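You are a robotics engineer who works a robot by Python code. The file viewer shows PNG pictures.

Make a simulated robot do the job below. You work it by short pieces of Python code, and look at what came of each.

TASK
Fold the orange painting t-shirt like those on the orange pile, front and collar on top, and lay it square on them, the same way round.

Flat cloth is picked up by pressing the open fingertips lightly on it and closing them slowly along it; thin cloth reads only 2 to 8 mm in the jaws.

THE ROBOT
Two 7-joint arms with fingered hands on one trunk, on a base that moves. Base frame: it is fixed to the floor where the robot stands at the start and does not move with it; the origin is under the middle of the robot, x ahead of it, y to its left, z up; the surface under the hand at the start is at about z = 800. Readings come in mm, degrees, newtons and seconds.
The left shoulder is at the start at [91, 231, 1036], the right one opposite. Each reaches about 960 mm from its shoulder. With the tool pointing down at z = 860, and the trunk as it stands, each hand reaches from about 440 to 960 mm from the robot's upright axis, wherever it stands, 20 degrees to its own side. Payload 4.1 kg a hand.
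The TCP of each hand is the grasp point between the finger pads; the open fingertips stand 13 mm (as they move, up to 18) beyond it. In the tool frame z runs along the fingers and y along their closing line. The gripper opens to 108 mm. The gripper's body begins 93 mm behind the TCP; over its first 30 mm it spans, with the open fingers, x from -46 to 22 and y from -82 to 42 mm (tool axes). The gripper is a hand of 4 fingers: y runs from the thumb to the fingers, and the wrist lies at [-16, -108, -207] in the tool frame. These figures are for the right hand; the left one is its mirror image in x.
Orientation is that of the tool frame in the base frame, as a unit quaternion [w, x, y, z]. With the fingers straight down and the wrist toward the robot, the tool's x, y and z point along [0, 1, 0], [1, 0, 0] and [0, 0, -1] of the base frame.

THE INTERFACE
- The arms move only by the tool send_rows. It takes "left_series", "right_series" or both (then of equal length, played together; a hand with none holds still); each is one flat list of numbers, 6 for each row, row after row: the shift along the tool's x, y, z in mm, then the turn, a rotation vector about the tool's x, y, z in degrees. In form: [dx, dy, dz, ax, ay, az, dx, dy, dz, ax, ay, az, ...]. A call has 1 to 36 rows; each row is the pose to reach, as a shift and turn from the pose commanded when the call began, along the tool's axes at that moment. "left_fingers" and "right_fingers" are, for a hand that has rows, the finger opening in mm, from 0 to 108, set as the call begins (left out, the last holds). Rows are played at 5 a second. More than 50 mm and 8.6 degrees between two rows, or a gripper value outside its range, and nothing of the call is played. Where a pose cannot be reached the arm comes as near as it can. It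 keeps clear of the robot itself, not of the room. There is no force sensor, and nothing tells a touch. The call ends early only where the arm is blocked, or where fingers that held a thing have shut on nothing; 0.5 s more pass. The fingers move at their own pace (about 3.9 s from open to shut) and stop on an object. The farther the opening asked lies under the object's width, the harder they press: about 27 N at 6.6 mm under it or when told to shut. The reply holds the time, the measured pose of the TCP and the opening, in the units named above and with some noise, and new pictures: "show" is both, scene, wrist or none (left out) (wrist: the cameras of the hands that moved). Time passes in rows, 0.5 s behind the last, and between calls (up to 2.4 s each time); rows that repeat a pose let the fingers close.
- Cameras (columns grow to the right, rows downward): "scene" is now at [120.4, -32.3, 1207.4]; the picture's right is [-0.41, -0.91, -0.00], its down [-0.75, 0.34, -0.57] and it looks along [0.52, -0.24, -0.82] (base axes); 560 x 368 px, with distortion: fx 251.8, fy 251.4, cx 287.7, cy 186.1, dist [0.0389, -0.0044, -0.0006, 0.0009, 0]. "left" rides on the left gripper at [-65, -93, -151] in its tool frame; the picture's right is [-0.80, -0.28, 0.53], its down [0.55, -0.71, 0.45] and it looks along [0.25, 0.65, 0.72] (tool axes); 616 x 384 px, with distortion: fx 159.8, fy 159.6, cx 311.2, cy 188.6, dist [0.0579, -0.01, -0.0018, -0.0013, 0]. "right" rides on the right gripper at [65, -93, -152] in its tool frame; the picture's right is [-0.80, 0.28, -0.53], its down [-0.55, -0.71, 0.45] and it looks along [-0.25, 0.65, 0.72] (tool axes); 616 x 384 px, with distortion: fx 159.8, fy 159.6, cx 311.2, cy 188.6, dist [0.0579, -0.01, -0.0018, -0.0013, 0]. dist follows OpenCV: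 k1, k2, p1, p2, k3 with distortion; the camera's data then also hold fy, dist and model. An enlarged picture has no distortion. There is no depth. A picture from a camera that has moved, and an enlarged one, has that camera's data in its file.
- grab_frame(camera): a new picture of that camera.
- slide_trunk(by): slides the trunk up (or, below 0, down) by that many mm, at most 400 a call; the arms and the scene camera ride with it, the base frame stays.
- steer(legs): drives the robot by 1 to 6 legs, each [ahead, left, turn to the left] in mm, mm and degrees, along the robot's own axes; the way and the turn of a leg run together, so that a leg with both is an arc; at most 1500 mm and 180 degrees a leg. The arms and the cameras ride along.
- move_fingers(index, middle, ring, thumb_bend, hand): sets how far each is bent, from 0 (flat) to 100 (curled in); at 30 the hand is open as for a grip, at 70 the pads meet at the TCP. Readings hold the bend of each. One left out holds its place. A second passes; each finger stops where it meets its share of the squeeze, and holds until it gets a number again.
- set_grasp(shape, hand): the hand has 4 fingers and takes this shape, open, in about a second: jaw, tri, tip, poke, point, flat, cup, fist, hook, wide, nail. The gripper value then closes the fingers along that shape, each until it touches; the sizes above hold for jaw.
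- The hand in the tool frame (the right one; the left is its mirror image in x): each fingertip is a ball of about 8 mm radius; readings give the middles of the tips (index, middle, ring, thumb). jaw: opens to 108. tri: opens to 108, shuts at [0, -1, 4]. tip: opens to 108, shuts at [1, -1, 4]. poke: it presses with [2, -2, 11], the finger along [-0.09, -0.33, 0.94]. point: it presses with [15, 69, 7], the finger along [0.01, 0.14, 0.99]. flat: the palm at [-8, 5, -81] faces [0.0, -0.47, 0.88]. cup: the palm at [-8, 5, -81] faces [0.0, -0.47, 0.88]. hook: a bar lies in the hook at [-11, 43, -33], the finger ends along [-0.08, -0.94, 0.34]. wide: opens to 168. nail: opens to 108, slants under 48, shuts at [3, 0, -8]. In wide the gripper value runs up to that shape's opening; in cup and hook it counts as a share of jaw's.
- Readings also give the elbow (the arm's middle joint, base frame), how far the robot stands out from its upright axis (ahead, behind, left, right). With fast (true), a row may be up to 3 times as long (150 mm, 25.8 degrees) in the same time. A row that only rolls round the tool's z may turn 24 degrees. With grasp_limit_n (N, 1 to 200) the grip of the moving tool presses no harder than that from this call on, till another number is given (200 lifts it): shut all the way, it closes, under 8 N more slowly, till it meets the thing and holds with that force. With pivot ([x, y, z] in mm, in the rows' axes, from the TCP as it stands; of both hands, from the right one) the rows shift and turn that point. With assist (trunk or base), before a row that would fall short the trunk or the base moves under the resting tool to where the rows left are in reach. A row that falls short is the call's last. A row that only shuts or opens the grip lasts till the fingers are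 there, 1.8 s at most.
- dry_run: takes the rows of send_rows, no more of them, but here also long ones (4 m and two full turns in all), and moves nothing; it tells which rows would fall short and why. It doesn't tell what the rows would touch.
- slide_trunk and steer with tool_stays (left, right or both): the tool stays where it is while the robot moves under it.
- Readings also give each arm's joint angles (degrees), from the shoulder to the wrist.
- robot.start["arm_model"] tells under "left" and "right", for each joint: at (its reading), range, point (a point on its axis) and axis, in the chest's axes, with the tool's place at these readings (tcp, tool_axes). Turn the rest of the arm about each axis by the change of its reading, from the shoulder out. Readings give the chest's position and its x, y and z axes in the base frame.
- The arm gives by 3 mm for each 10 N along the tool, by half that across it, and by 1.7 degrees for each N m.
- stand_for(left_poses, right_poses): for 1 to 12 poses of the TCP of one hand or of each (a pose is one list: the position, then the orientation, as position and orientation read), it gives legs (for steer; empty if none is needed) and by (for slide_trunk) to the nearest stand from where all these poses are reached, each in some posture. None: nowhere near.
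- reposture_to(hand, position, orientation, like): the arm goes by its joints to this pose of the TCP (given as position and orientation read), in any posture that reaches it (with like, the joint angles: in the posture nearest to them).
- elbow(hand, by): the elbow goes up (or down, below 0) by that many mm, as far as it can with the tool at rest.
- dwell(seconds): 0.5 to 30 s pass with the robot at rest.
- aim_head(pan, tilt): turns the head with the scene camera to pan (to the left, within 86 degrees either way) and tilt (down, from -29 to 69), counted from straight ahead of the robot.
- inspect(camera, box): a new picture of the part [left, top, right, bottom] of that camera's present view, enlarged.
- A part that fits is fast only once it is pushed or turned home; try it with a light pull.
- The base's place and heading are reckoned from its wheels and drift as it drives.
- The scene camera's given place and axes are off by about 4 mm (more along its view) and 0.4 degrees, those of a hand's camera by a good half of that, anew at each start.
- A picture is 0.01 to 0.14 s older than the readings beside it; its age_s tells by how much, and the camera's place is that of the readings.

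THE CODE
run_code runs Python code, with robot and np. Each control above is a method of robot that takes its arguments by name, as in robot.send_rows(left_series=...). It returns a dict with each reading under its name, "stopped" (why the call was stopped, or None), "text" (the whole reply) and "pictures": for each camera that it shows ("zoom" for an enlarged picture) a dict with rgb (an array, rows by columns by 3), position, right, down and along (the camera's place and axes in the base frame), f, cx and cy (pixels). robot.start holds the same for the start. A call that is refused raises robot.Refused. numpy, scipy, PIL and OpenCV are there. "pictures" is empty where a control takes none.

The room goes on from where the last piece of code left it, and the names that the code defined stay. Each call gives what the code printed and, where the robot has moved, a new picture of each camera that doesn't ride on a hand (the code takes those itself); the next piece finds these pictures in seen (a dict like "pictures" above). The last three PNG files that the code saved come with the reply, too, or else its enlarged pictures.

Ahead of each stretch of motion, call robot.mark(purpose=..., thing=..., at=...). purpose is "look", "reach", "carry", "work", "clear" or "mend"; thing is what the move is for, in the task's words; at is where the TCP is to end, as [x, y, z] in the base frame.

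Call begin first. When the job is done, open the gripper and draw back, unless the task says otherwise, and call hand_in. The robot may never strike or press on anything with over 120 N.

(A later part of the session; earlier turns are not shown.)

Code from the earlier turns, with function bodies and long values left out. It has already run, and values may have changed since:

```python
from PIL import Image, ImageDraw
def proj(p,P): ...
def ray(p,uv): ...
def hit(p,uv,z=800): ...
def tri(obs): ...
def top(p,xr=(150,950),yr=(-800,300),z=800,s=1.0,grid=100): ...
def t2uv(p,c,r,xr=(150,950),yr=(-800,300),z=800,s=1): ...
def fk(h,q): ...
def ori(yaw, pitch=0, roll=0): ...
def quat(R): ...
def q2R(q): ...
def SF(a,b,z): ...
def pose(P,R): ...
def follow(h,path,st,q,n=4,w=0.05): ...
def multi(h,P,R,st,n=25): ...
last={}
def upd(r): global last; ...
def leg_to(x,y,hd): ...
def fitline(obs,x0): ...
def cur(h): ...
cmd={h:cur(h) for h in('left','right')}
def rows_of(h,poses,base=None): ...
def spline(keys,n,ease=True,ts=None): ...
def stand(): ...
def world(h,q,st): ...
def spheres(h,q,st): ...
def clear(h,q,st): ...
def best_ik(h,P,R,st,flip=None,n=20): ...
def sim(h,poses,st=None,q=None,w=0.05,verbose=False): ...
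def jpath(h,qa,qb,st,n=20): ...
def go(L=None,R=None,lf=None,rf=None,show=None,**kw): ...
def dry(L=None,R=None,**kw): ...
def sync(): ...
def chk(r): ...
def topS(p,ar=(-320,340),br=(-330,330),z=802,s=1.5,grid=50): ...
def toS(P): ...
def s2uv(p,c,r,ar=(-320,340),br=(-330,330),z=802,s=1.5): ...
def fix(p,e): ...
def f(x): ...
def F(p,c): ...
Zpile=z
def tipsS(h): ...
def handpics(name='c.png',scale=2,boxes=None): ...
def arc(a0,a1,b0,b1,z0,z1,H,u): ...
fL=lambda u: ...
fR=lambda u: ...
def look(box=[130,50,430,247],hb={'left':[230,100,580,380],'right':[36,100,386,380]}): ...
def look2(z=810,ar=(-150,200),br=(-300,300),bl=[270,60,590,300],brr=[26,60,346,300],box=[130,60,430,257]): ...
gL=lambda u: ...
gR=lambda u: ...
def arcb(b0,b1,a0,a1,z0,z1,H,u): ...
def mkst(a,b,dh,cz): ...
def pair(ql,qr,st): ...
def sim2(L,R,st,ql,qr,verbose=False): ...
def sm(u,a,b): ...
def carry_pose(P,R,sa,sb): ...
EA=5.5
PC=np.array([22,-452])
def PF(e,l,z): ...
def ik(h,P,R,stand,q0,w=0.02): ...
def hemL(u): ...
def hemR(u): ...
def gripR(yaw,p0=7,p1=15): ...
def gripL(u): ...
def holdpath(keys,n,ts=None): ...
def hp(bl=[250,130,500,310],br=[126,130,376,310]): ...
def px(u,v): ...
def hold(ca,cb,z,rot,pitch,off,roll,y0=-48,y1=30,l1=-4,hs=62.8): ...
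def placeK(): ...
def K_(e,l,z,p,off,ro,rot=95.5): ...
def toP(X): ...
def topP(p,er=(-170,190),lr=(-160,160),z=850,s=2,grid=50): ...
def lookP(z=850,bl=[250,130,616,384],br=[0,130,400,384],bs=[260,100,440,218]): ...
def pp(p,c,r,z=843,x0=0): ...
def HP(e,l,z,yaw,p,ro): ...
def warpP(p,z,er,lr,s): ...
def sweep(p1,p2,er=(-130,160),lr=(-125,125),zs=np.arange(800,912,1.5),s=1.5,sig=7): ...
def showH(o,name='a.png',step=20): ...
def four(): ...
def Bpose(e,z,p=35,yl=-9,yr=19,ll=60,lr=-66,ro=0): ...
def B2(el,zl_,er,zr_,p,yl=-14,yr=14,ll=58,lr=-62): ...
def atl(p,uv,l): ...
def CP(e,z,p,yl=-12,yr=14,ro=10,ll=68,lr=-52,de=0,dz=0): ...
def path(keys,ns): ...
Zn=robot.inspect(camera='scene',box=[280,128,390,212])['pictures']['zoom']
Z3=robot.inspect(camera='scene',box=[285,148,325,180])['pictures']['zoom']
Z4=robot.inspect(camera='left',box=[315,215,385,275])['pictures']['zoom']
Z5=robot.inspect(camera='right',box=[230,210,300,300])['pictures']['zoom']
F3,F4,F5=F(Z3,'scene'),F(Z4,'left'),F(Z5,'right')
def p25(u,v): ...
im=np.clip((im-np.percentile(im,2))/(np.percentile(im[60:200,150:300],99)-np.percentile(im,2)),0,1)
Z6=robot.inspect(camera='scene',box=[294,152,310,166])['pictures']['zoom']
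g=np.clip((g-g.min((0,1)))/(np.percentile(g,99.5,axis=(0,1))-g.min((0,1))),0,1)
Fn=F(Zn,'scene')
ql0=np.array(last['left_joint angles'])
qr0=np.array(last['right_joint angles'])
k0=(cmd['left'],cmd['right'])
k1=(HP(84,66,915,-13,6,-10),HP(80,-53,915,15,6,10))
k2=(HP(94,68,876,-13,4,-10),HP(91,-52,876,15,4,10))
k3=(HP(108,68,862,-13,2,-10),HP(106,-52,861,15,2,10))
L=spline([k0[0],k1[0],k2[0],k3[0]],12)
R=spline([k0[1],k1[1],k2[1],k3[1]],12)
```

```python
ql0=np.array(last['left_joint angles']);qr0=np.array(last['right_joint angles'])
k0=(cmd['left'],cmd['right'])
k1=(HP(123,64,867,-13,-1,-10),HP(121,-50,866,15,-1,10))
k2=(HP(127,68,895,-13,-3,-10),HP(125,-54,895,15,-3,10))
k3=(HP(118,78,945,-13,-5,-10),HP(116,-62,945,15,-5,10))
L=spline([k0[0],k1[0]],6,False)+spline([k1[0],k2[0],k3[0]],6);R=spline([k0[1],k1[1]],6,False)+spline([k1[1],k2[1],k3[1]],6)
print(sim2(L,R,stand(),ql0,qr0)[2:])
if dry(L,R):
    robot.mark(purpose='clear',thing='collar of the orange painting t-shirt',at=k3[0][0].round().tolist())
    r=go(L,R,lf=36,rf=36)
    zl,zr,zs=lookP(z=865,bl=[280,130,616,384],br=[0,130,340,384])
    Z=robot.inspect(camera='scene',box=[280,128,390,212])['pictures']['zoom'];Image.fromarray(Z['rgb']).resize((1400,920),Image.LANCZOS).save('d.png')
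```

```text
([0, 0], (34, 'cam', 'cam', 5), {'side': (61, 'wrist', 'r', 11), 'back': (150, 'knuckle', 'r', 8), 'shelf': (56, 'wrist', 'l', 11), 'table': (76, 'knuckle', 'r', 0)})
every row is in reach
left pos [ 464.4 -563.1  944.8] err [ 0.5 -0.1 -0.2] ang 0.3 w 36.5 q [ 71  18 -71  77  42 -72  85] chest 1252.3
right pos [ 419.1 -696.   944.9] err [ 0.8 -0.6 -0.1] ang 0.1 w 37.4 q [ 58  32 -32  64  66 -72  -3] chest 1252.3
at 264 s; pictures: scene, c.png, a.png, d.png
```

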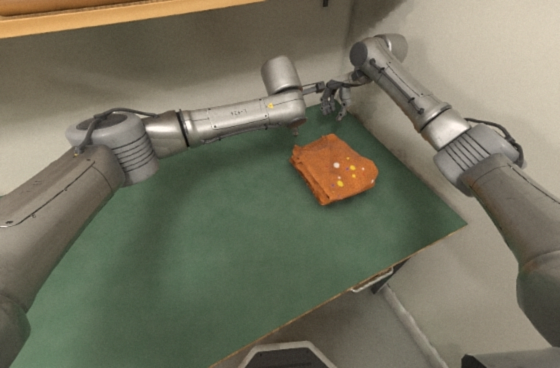

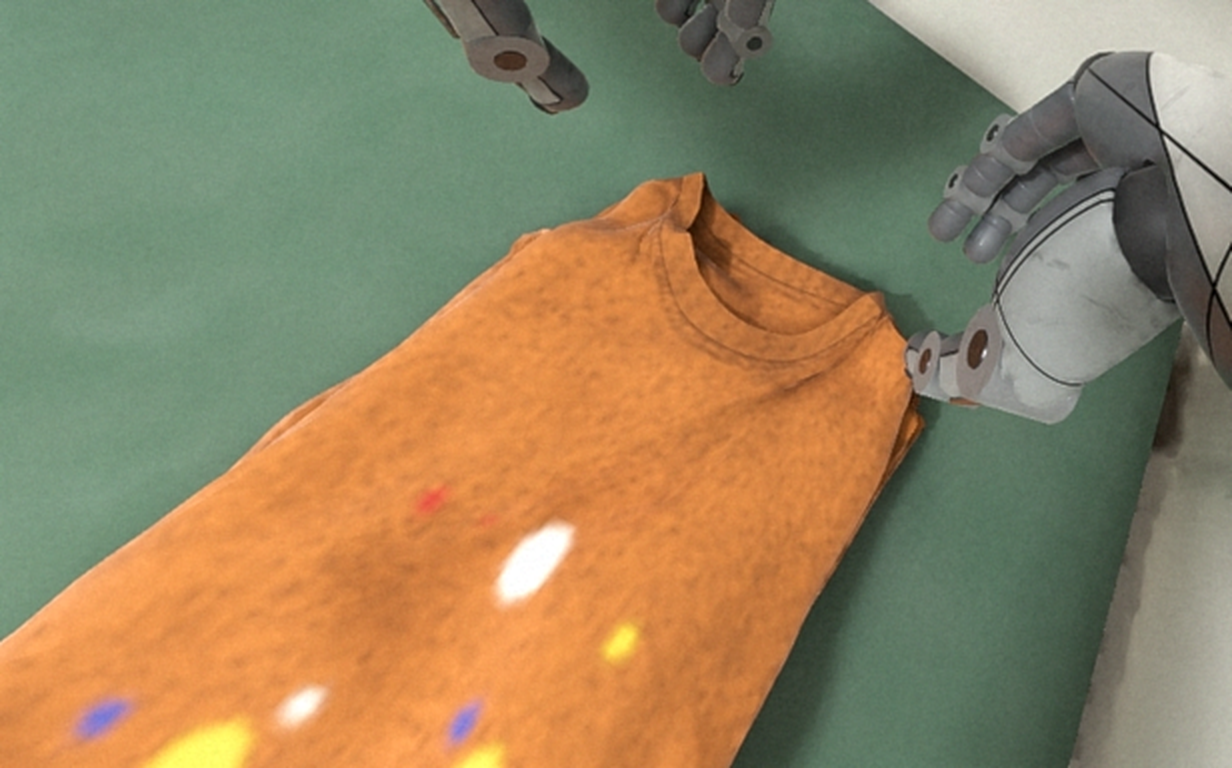

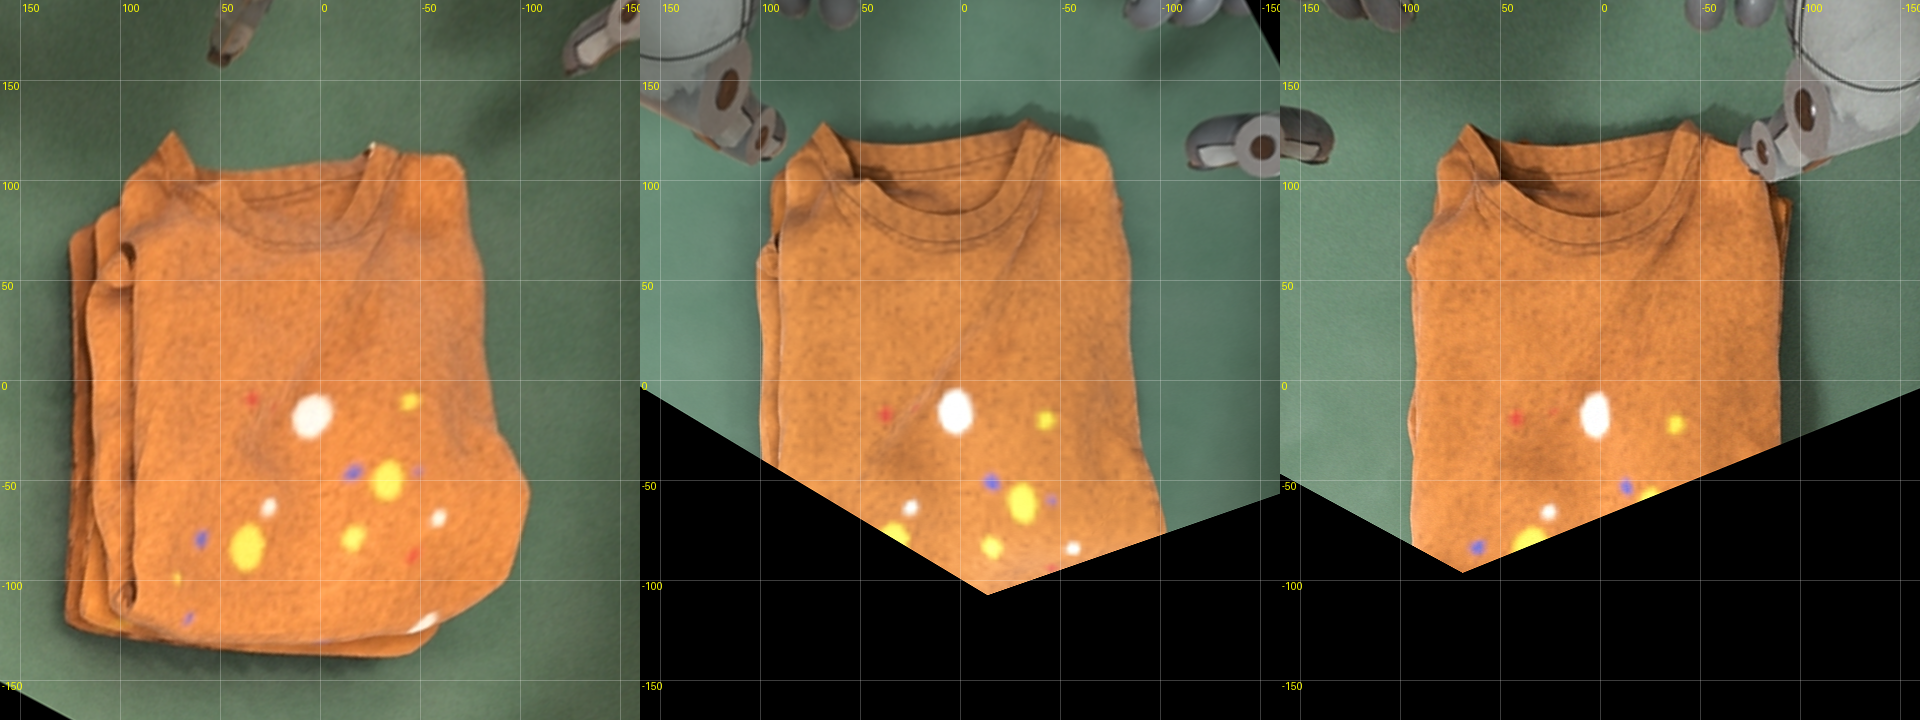

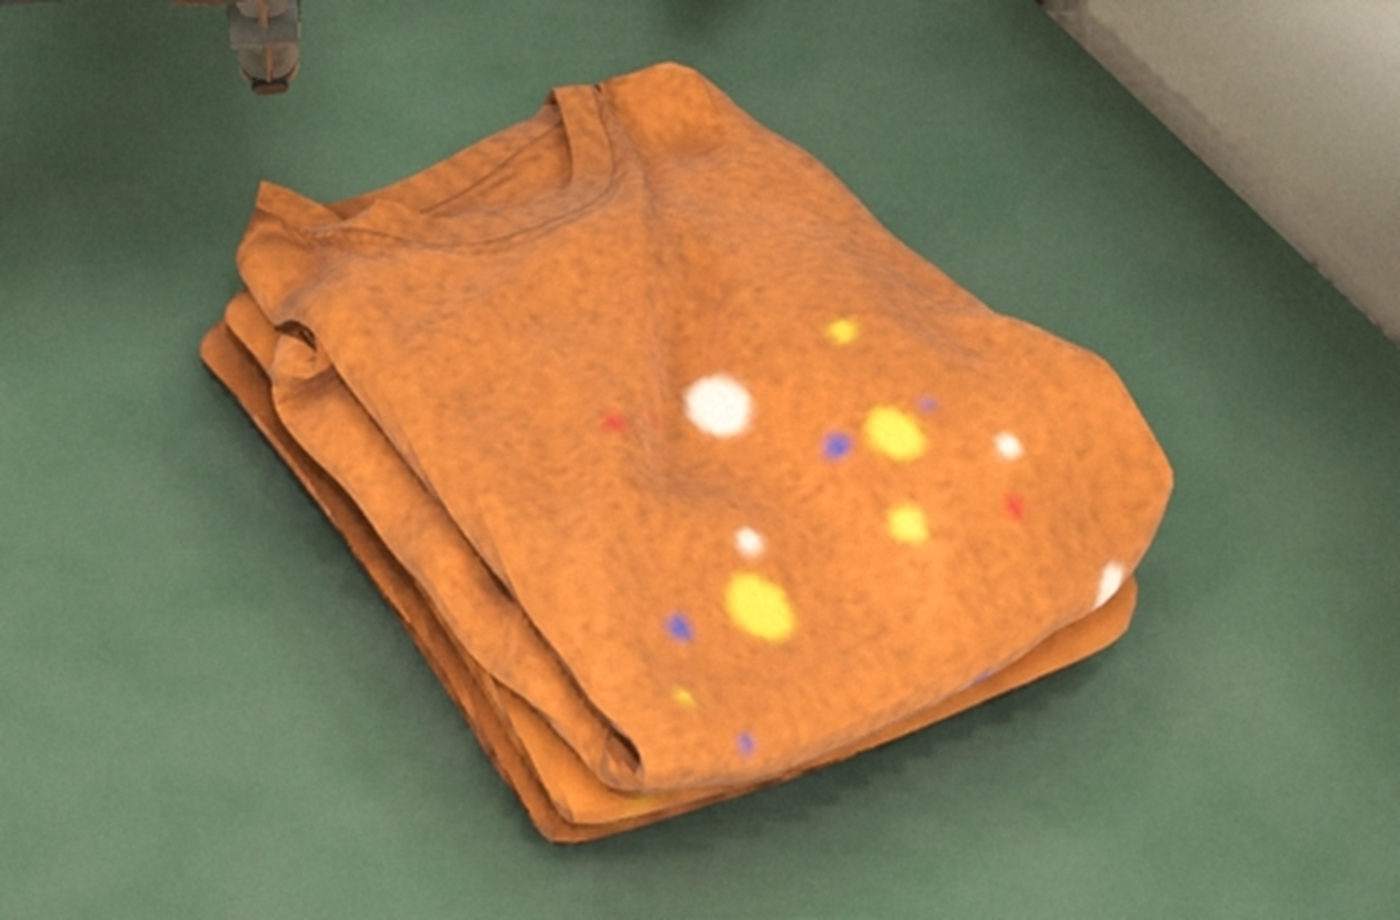

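```python
zl=robot.inspect(camera='left',box=[290,170,600,384])['pictures']['zoom'];zr=robot.inspect(camera='right',box=[20,170,330,384])['pictures']['zoom']
gl=robot.grab_frame(camera='left')['pictures']['left'];gr=robot.grab_frame(camera='right')['pictures']['right']
Image.fromarray(np.vstack([gl['rgb'],gr['rgb']])).resize((1232,1536),Image.LANCZOS).save('b.png')
FL,FR=F(zl,'left'),F(zr,'right')
o=sweep(FL,FR,zs=np.arange(820,900,1.));showH(o)
o2=sweep(F(gl,'left'),F(gr,'right'),zs=np.arange(820,900,1.));showH(o2,'c.png')
```

```text
e\l    90   75   60   45   30   15    0  -15  -30  -45  -60  -75  -90
 140    .    .    .    .  820  820  821  825  820  867    .    .    .
 120    .  857  859  852  844  842  843  845  848  851  855    .    .
 100  852  855    .  867    .  851  845  847  849  850  849  857    .
  80    .  888  867  867  865  865  861  856  854  854  853  855  851
  60    .  873  870  866  869    .  842  867  864  862  861  860  854
  40  875  873  873  871  869  868  870  868  866  865  863  862  851
  20  873  872  870  870  871  868  868  865  869    .    .  864  853
   0  870  873  872  872  873    .  865    .  872    .    .  868  858
 -20  880  875    .    .  825  862  867  872  875  878    .    .  862
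 -40    .    .    .    .  867    .    .    .    .    .    .    .    .
 -60    .    .    .    .  867    .    .    .  820    .    .    .    .
 -80    .    .    .    .  825    .    .    .    .    .    .    .    .
-100    .    .    .    .    .    .    .    .    .    .    .    .    .
-120    .    .    .    .    .    .    .    .    .    .    .    .    .
e\l    90   75   60   45   30   15    0  -15  -30  -45  -60  -75  -90
 140    .    .  820    .    .  820  832  822  822  868    .    .    .
 120    .  860  860  851  841  842  845  847  850  852  866    .    .
 100  852  857    .  868    .  849  847  847  851  853  878  857  892
  80  824  890  868  868  866  866  839  857  856  859  855  856  852
  60    .  873  871  867  870    .  845  868  866  863  863  860  854
  40  875  873  874  872  869  869    .  869  866    .  863  863  851
  20  874  874  871  871  871  868  868  867  869    .    .    .  853
   0  872  874  873  872  873  869  868  873  873    .  873  869  859
 -20  880  875    .    .    .  863  868  872  876  878    .    .  863
 -40    .    .    .    .  868    .    .    .    .    .    .    .    .
 -60    .    .    .    .  867    .    .    .  821    .    .    .    .
 -80    .    .    .    .  828  823    .    .    .    .    .    .    .
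-100    .    .    .    .    .    .    .    .    .    .    .    .    .
-120    .    .    .    .    .    .    .    .    .    .    .    .    .
at 264 s; pictures: b.png, a.png, c.png
```

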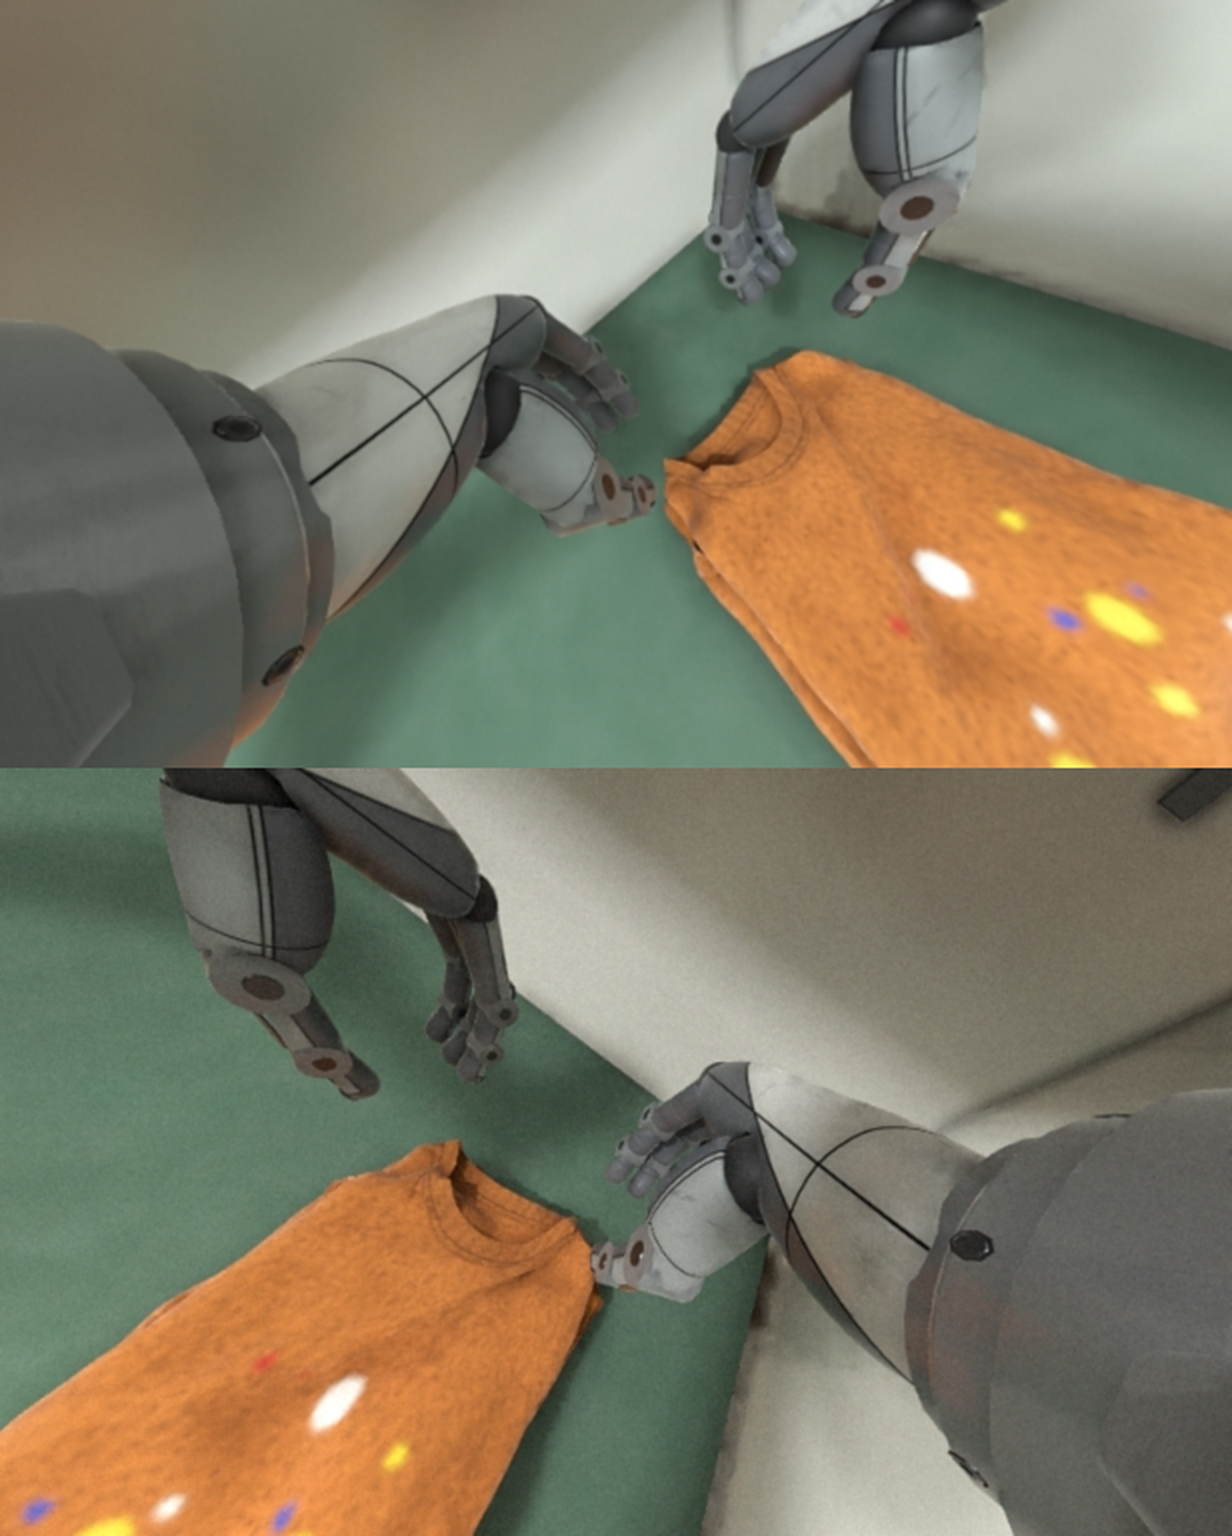

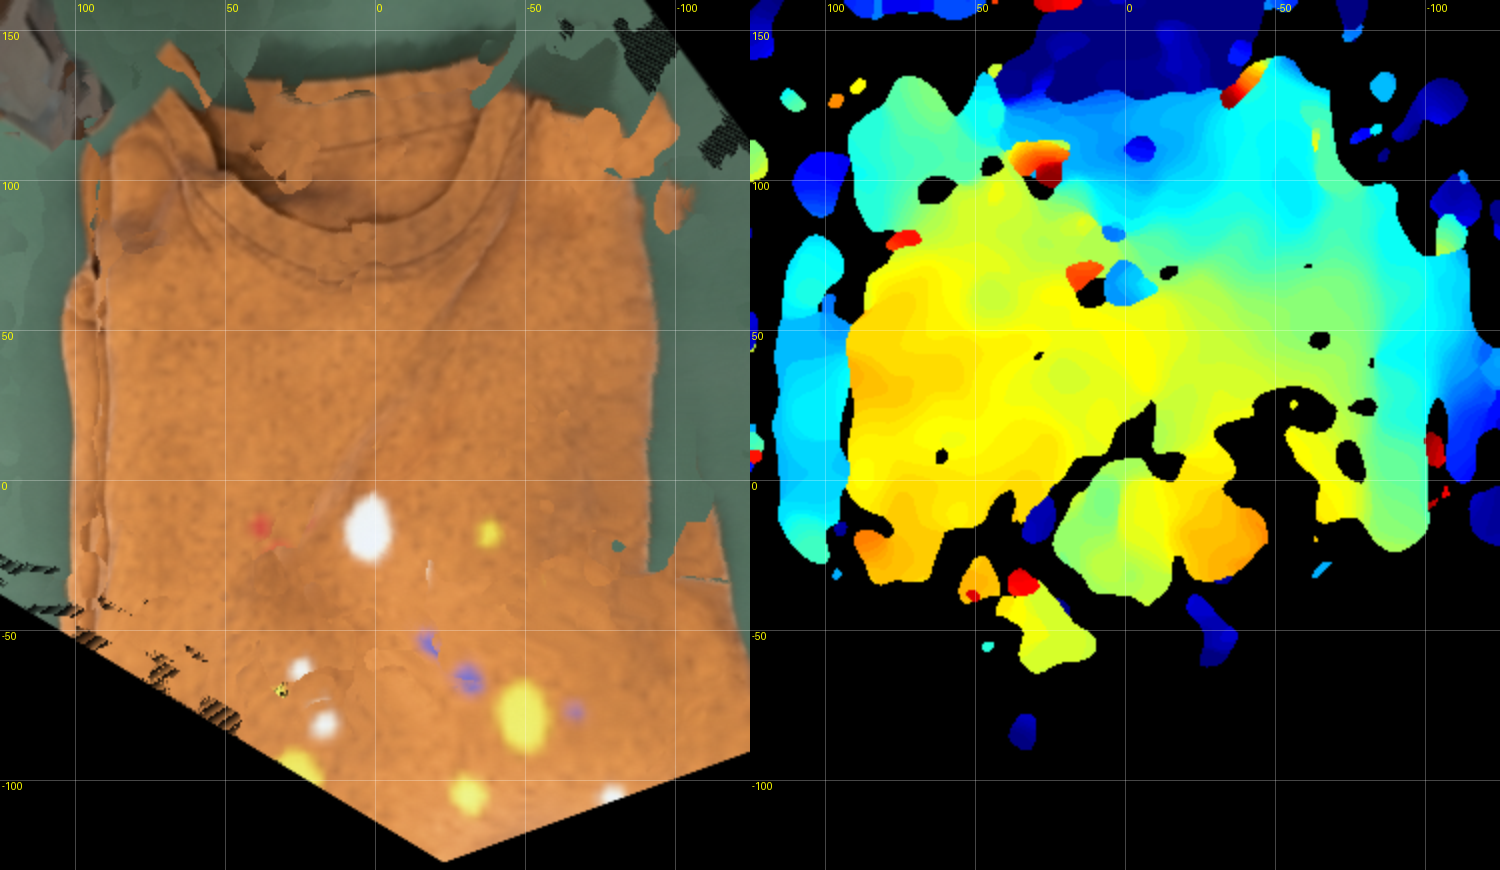

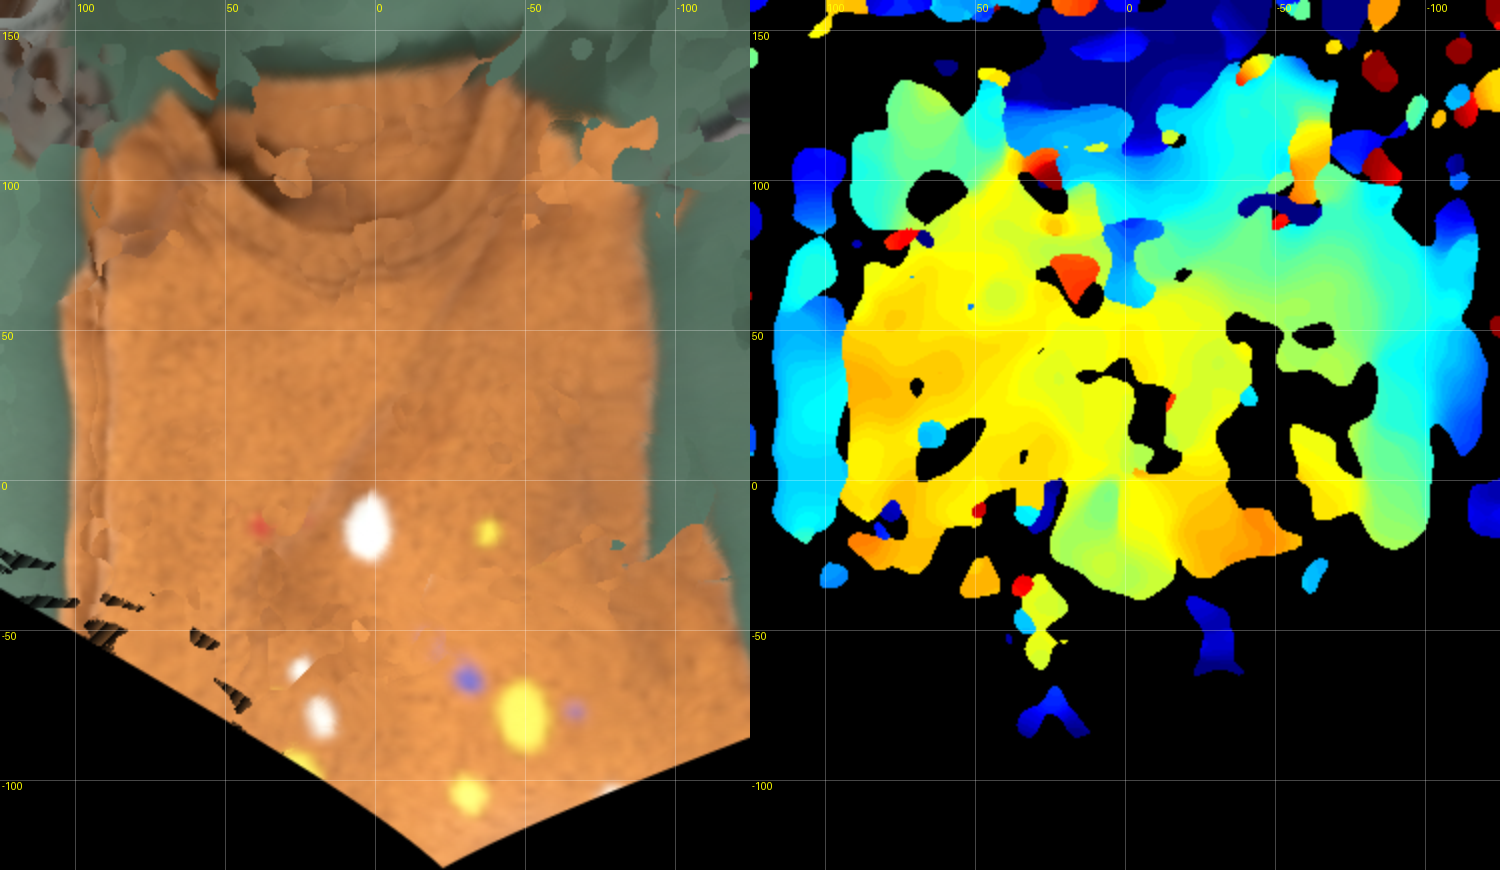

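```python
ql0=np.array(last['left_joint angles']);qr0=np.array(last['right_joint angles'])
k0=(cmd['left'],cmd['right'])
k1=(HP(20,150,965,-14,8,-6),HP(0,-50,975,17,8,6))
k2=(HP(-90,330,975,-15,20,0),HP(-200,-30,990,20,22,0))
L=spline([k0[0],k1[0],k2[0]],14);R=spline([k0[1],k1[1],k2[1]],14)
o=sim2(L,R,stand(),ql0,qr0,True);print(o[2:])
ok=dry(L,R)
```

```text
0 [ 70  19 -71  80  40 -73  87] 0 [ 55  33 -32  68  65 -71  -2] 0 (60, 'cam', 'cam')
1 [ 69  21 -72  86  37 -76  90] 0 [ 51  36 -30  76  64 -71   0] 0 (68, 'cam', 'cam')
2 [ 68  22 -73  92  33 -79  93] 0 [ 47  38 -29  83  63 -71   2] 0 (78, 'cam', 'cam')
3 [ 67  24 -74  99  29 -83  96] 0 [ 43  41 -27  91  62 -70   4] 0 (91, 'cam', 'cam')
4 [ 66  26 -76 105  25 -87  99] 0 [ 38  43 -24  99  61 -68   5] 0 (107, 'cam', 'cam')
5 [ 64  27 -77 111  21 -91 101] 0 [ 33  46 -22 106  61 -67   6] 0 (126, 'cam', 'cam')
6 [ 65  30 -81 118  19 -95 105] 0 [ 28  48 -19 112  60 -66   7] 0 (147, 'cam', 'cam')
7 [ 68  32 -87 124  19 -97 111] 0 [ 23  50 -16 118  59 -64   7] 0 (168, 'cam', 'cam')
8 [ 73  34 -94 130  19 -99 119] 0 [ 17  51 -13 123  59 -62   7] 0 (191, 'cam', 'cam')
9 [  79   36 -103  135   19 -101  128] 0 [ 12  52 -10 128  59 -61   6] 0 (214, 'cam', 'cam')
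10 [  87   35 -114  139   19 -101  138] 0 [  7  53  -7 131  59 -59   5] 0 (236, 'cam', 'cam')
11 [  90   35 -120  143   18 -103  144] 0 [  2  54  -4 134  59 -56   4] 0 (257, 'cam', 'cam')
12 [  63   38  -98  143    3 -114  116] 5 [ -2  55  -2 136  59 -54   3] 0 (275, 'cam', 'cam')
13 [  30   26  -70  140  -22 -114   73] 0 [ -5  57  -1 138  59 -51   3] 0 (290, 'cam', 'cam')
([5, 0], (60, 'cam', 'cam', 0), {'side': (56, 'upper', 'r', 7), 'back': (172, 'knuckle', 'r', 0), 'shelf': (34, 'upper', 'l', 10), 'table': (85, 'upper', 'l', 13)})
every row is in reach
at 264 s; pictures: scene
```

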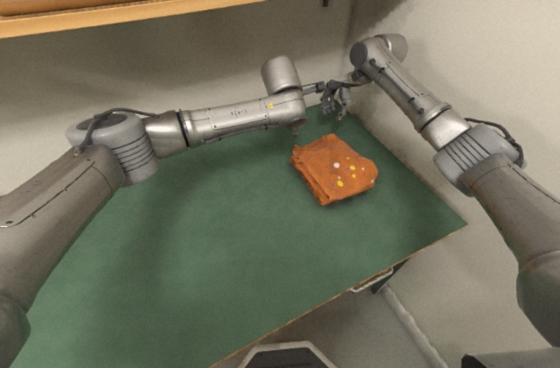

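```python
for e2,l2,z2,y2,p2 in [(-170,150,960,-18,15),(-150,190,950,-20,15),(-200,120,970,-18,12),(-60,260,950,-25,15),(-120,220,940,-25,15)]:
    k1=(HP((118+e2)/2,(78+l2)/2,955,-14,5,-6),HP(0,-50,975,17,8,6))
    k2=(HP(e2,l2,z2,y2,p2,0),HP(-180,-50,990,20,20,0))
    L=spline([k0[0],k1[0],k2[0]],14);R=spline([k0[1],k1[1],k2[1]],14)
    o=sim2(L,R,stand(),ql0,qr0);print((e2,l2,z2),o[0].round(),o[2:])
```

```text
(-170, 150, 960) [ 103.    8. -112.  126.   42.  -95.  151.] ([0, 0], (56, 'cam', 'cam', 0), {'side': (53, 'upper', 'r', 8), 'back': (171, 'knuckle', 'r', 0), 'shelf': (69, 'wrist', 'l', 0), 'table': (157, 'knuckle', 'l', 0)})
(-150, 190, 950) [ 100.   14. -117.  131.   34.  -96.  150.] ([0, 0], (57, 'cam', 'cam', 0), {'side': (53, 'upper', 'r', 8), 'back': (171, 'knuckle', 'l', 0), 'shelf': (64, 'upper', 'l', 10), 'table': (158, 'knuckle', 'l', 0)})
(-200, 120, 970) [ 104.    5. -107.  122.   48.  -94.  148.] ([0, 0], (55, 'cam', 'cam', 0), {'side': (53, 'upper', 'r', 8), 'back': (171, 'knuckle', 'r', 0), 'shelf': (70, 'wrist', 'l', 0), 'table': (157, 'knuckle', 'l', 0)})
(-60, 260, 950) [ 58.  37. -88. 133.   5. -98. 100.] ([0, 0], (61, 'cam', 'cam', 0), {'side': (53, 'upper', 'r', 8), 'back': (167, 'knuckle', 'l', 0), 'shelf': (65, 'wrist', 'l', 0), 'table': (158, 'knuckle', 'l', 0)})
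(-120, 220, 940) [  84.   25. -112.  133.   17.  -98.  132.] ([0, 0], (59, 'cam', 'cam', 0), {'side': (53, 'upper', 'r', 8), 'back': (170, 'knuckle', 'l', 0), 'shelf': (56, 'upper', 'l', 13), 'table': (158, 'knuckle', 'l', 0)})
at 264 s; pictures: none, as the robot has not moved
```

```python
e2,l2,z2,y2,p2=(-190,135,965,-18,13)
k1=(HP((118+e2)/2,(78+l2)/2,955,-14,5,-6),HP(-20,-52,968,17,8,6))
k2=(HP(e2,l2,z2,y2,p2,0),HP(-190,-50,980,18,16,2))
L=spline([k0[0],k1[0],k2[0]],14);R=spline([k0[1],k1[1],k2[1]],14)
print(sim2(L,R,stand(),ql0,qr0)[2:])
if dry(L,R):
    robot.mark(purpose='clear',thing='orange painting t-shirt on the pile',at=k2[0][0].round().tolist())
    r=go(L,R,lf=90,rf=90)
    zl,zr,zs=lookP(z=868,bl=[300,110,520,290],br=[110,120,340,290])
```

```text
([0, 0], (56, 'cam', 'cam', 0), {'side': (52, 'upper', 'r', 8), 'back': (171, 'knuckle', 'r', 0), 'shelf': (70, 'wrist', 'l', 0), 'table': (157, 'knuckle', 'l', 0)})
every row is in reach
left pos [ 188.6 -412.6  965. ] err [-0.5  0.   0. ] ang 0.3 w 88.2 q [  79    8  -95  122   29 -114  128] chest 1252.9
right pos [ 130.6 -588.4  980.6] err [-0.8 -0.   0.6] ang 0.2 w 91.8 q [  0  60  -3 134  62 -55   6] chest 1252.9
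at 268 s; pictures: scene, b.png, c.png, a.png
```

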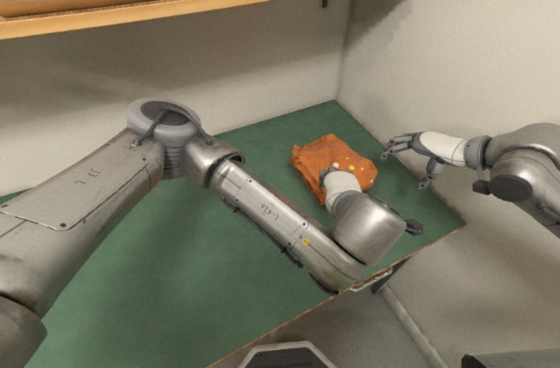

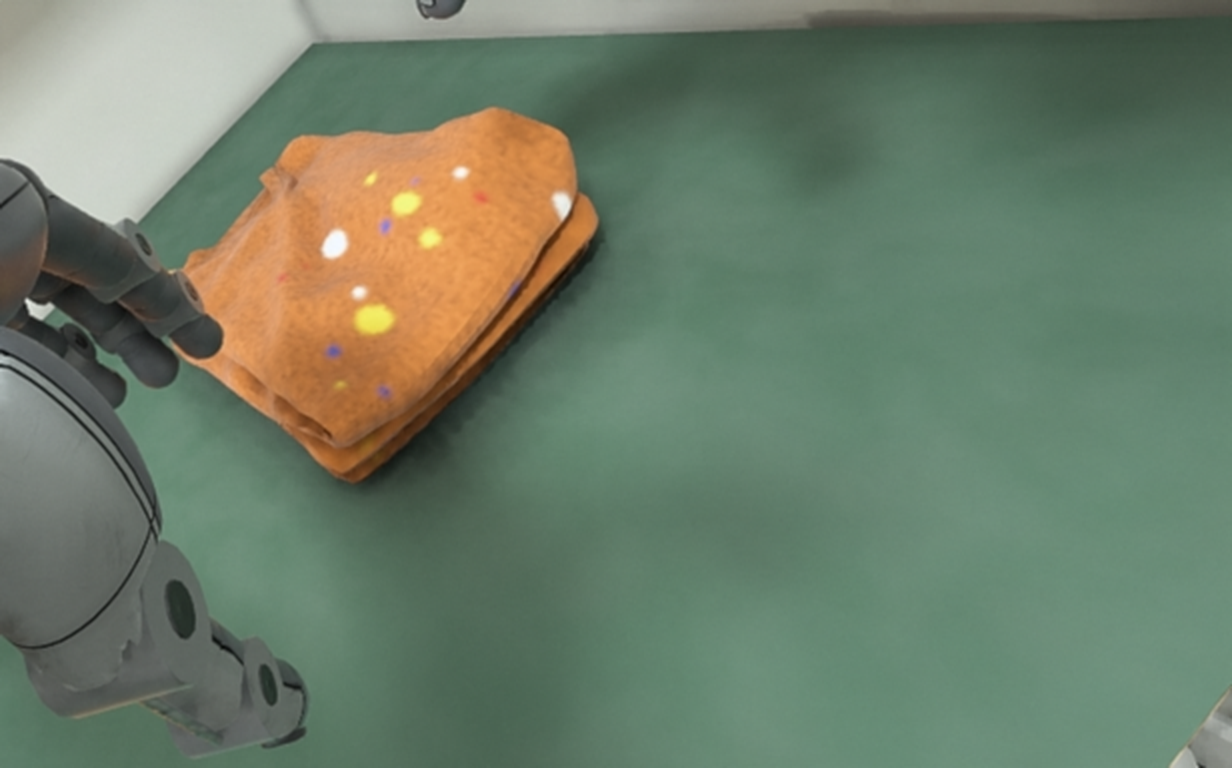

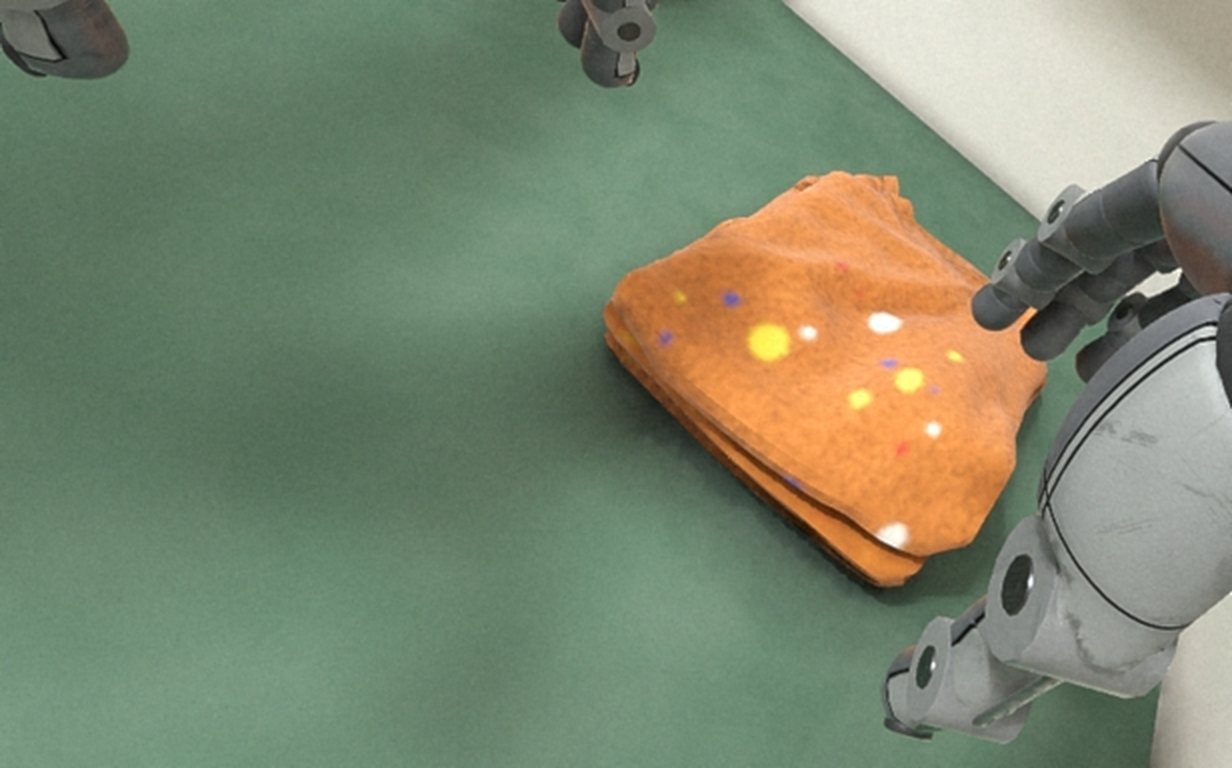

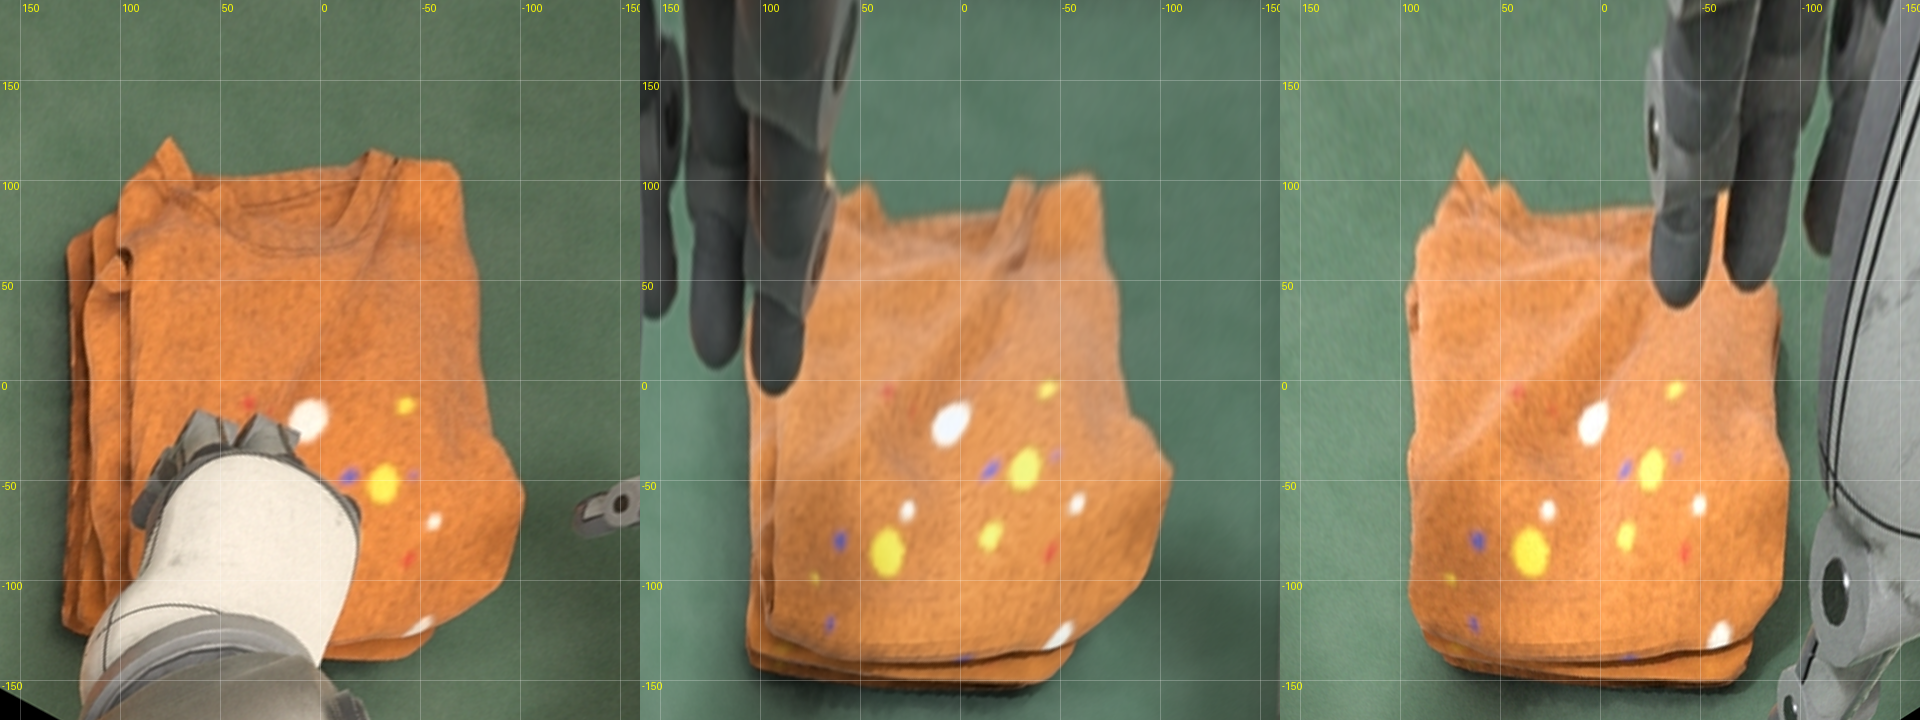

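```python
FL,FR=F(zl,'left'),F(zr,'right')
pts={}
for nm,a,b in [('white',(335,244),(884,323)),('bigyel',(375,319),(769,342)),('blueL',(334,351),(731,299)),('smallyel',(340,385),(680,297)),('hem blue',(384,392),(666,338)),('red',(283,278),(842,267)),('yel far',(371,179),(955,356)),('yel mid',(406,203),(909,380)),('white r',(461,173),(933,429)),('red r',(481,197),(902,449)),('hem white',(562,204),(893,535)),('blue R',(516,290),(792,482))]:
    X,e=tri([(FL,px(*a)),(FR,px(*b))]);pts[nm]=toP(X);print(nm,toP(X).round(1),np.round(e,1))
ref={'white':(-36,-4),'bigyel':(-98,25),'blueL':(-88,49),'red':(-28,35),'yel far':(-37,-47),'yel mid':(-75,-36),'white r':(-90,-63)}
a=np.array([ref[k] for k in ref],float);b=np.array([pts[k][:2] for k in ref]);a0=a-a.mean(0);b0=b-b.mean(0)
print('turn vs pile before nudge',np.degrees(np.arctan2((a0[:,0]*b0[:,1]-a0[:,1]*b0[:,0]).sum(),(a0*b0).sum())).round(1),'shift',(b.mean(0)-a.mean(0)).round(1))
o=sweep(FL,FR,zs=np.arange(820,905,1.));showH(o)
```

```text
white [-19.8   3.6 866.7] [0.2 0.2]
bigyel [-85.   35.1 866.6] [0.3 0.3]
blueL [-83.3  60.4 870.9] [0.2 0.2]
smallyel [-102.9   73.4  872.1] [0. 0.]
hem blue [-119.2   64.2  865.2] [0.1 0.1]
red [-17.7  39.  876.1] [0.2 0.2]
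yel far [-18.6 -36.4 878. ] [0.5 0.5]
yel mid [-58.2 -25.1 878.8] [0.3 0.3]
white r [-77.8 -47.4 881.4] [0.4 0.4]
red r [-91.3 -41.7 873.1] [0.2 0.2]
hem white [-114.5  -61.8  852.9] [0. 0.]
blue R [-122.7  -13.5  848.2] [0.4 0.4]
turn vs pile before nudge 1.4 shift [13.1 10. ]
e\l    90   75   60   45   30   15    0  -15  -30  -45  -60  -75  -90
 140  851    .    .    .  829  840  841  839    .    .  837    .  839
 120    .    .    .    .  836  851  845  847  893    .  842  850  843
 100  865  871    .  868  863  862  861  865    .    .    .  856  849
  80  889  830  824  865  863  872  873    .  895    .  874  858  888
  60    .    .  858  867  867  883  885  870    .    .  879    .  854
  40    .  875  873  872  872  870  870  876  843  895  882  862  857
  20  890    .  872  872  889  871  870  867  896  899  884  862  858
   0    .  902  872  873  873  872  865  872  874  876  824  866  862
 -20  892  891  872  877  886  863  869  874  877  878    .  869    .
 -40  874  875  877  874  867  864  867  875  879  881  880  878  878
 -60  875  878  874  871  868  867  866  875  880  882  883  883  883
 -80  872  874  870  867  865  864  867  872  876  880  881  880  880
-100  873  871  869  866  864  862  863  822  820  830  820  862  859
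-120    .  870  865  823  862  830  845  837  835  836  837  820    .
at 268 s; pictures: a.png
```

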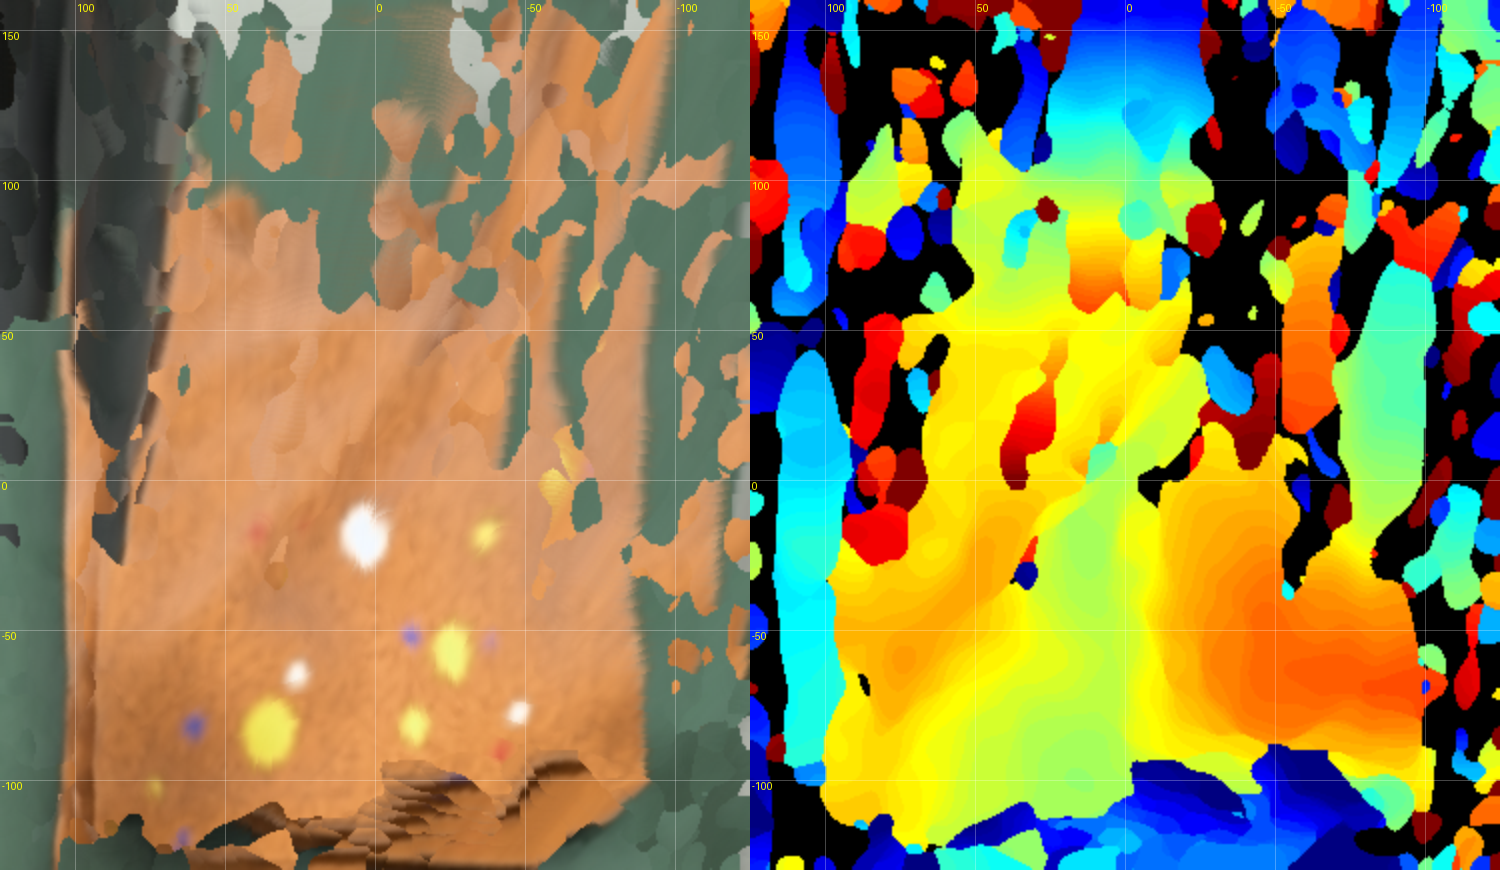

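Request:
hand_in()

```text
Handed in.
```

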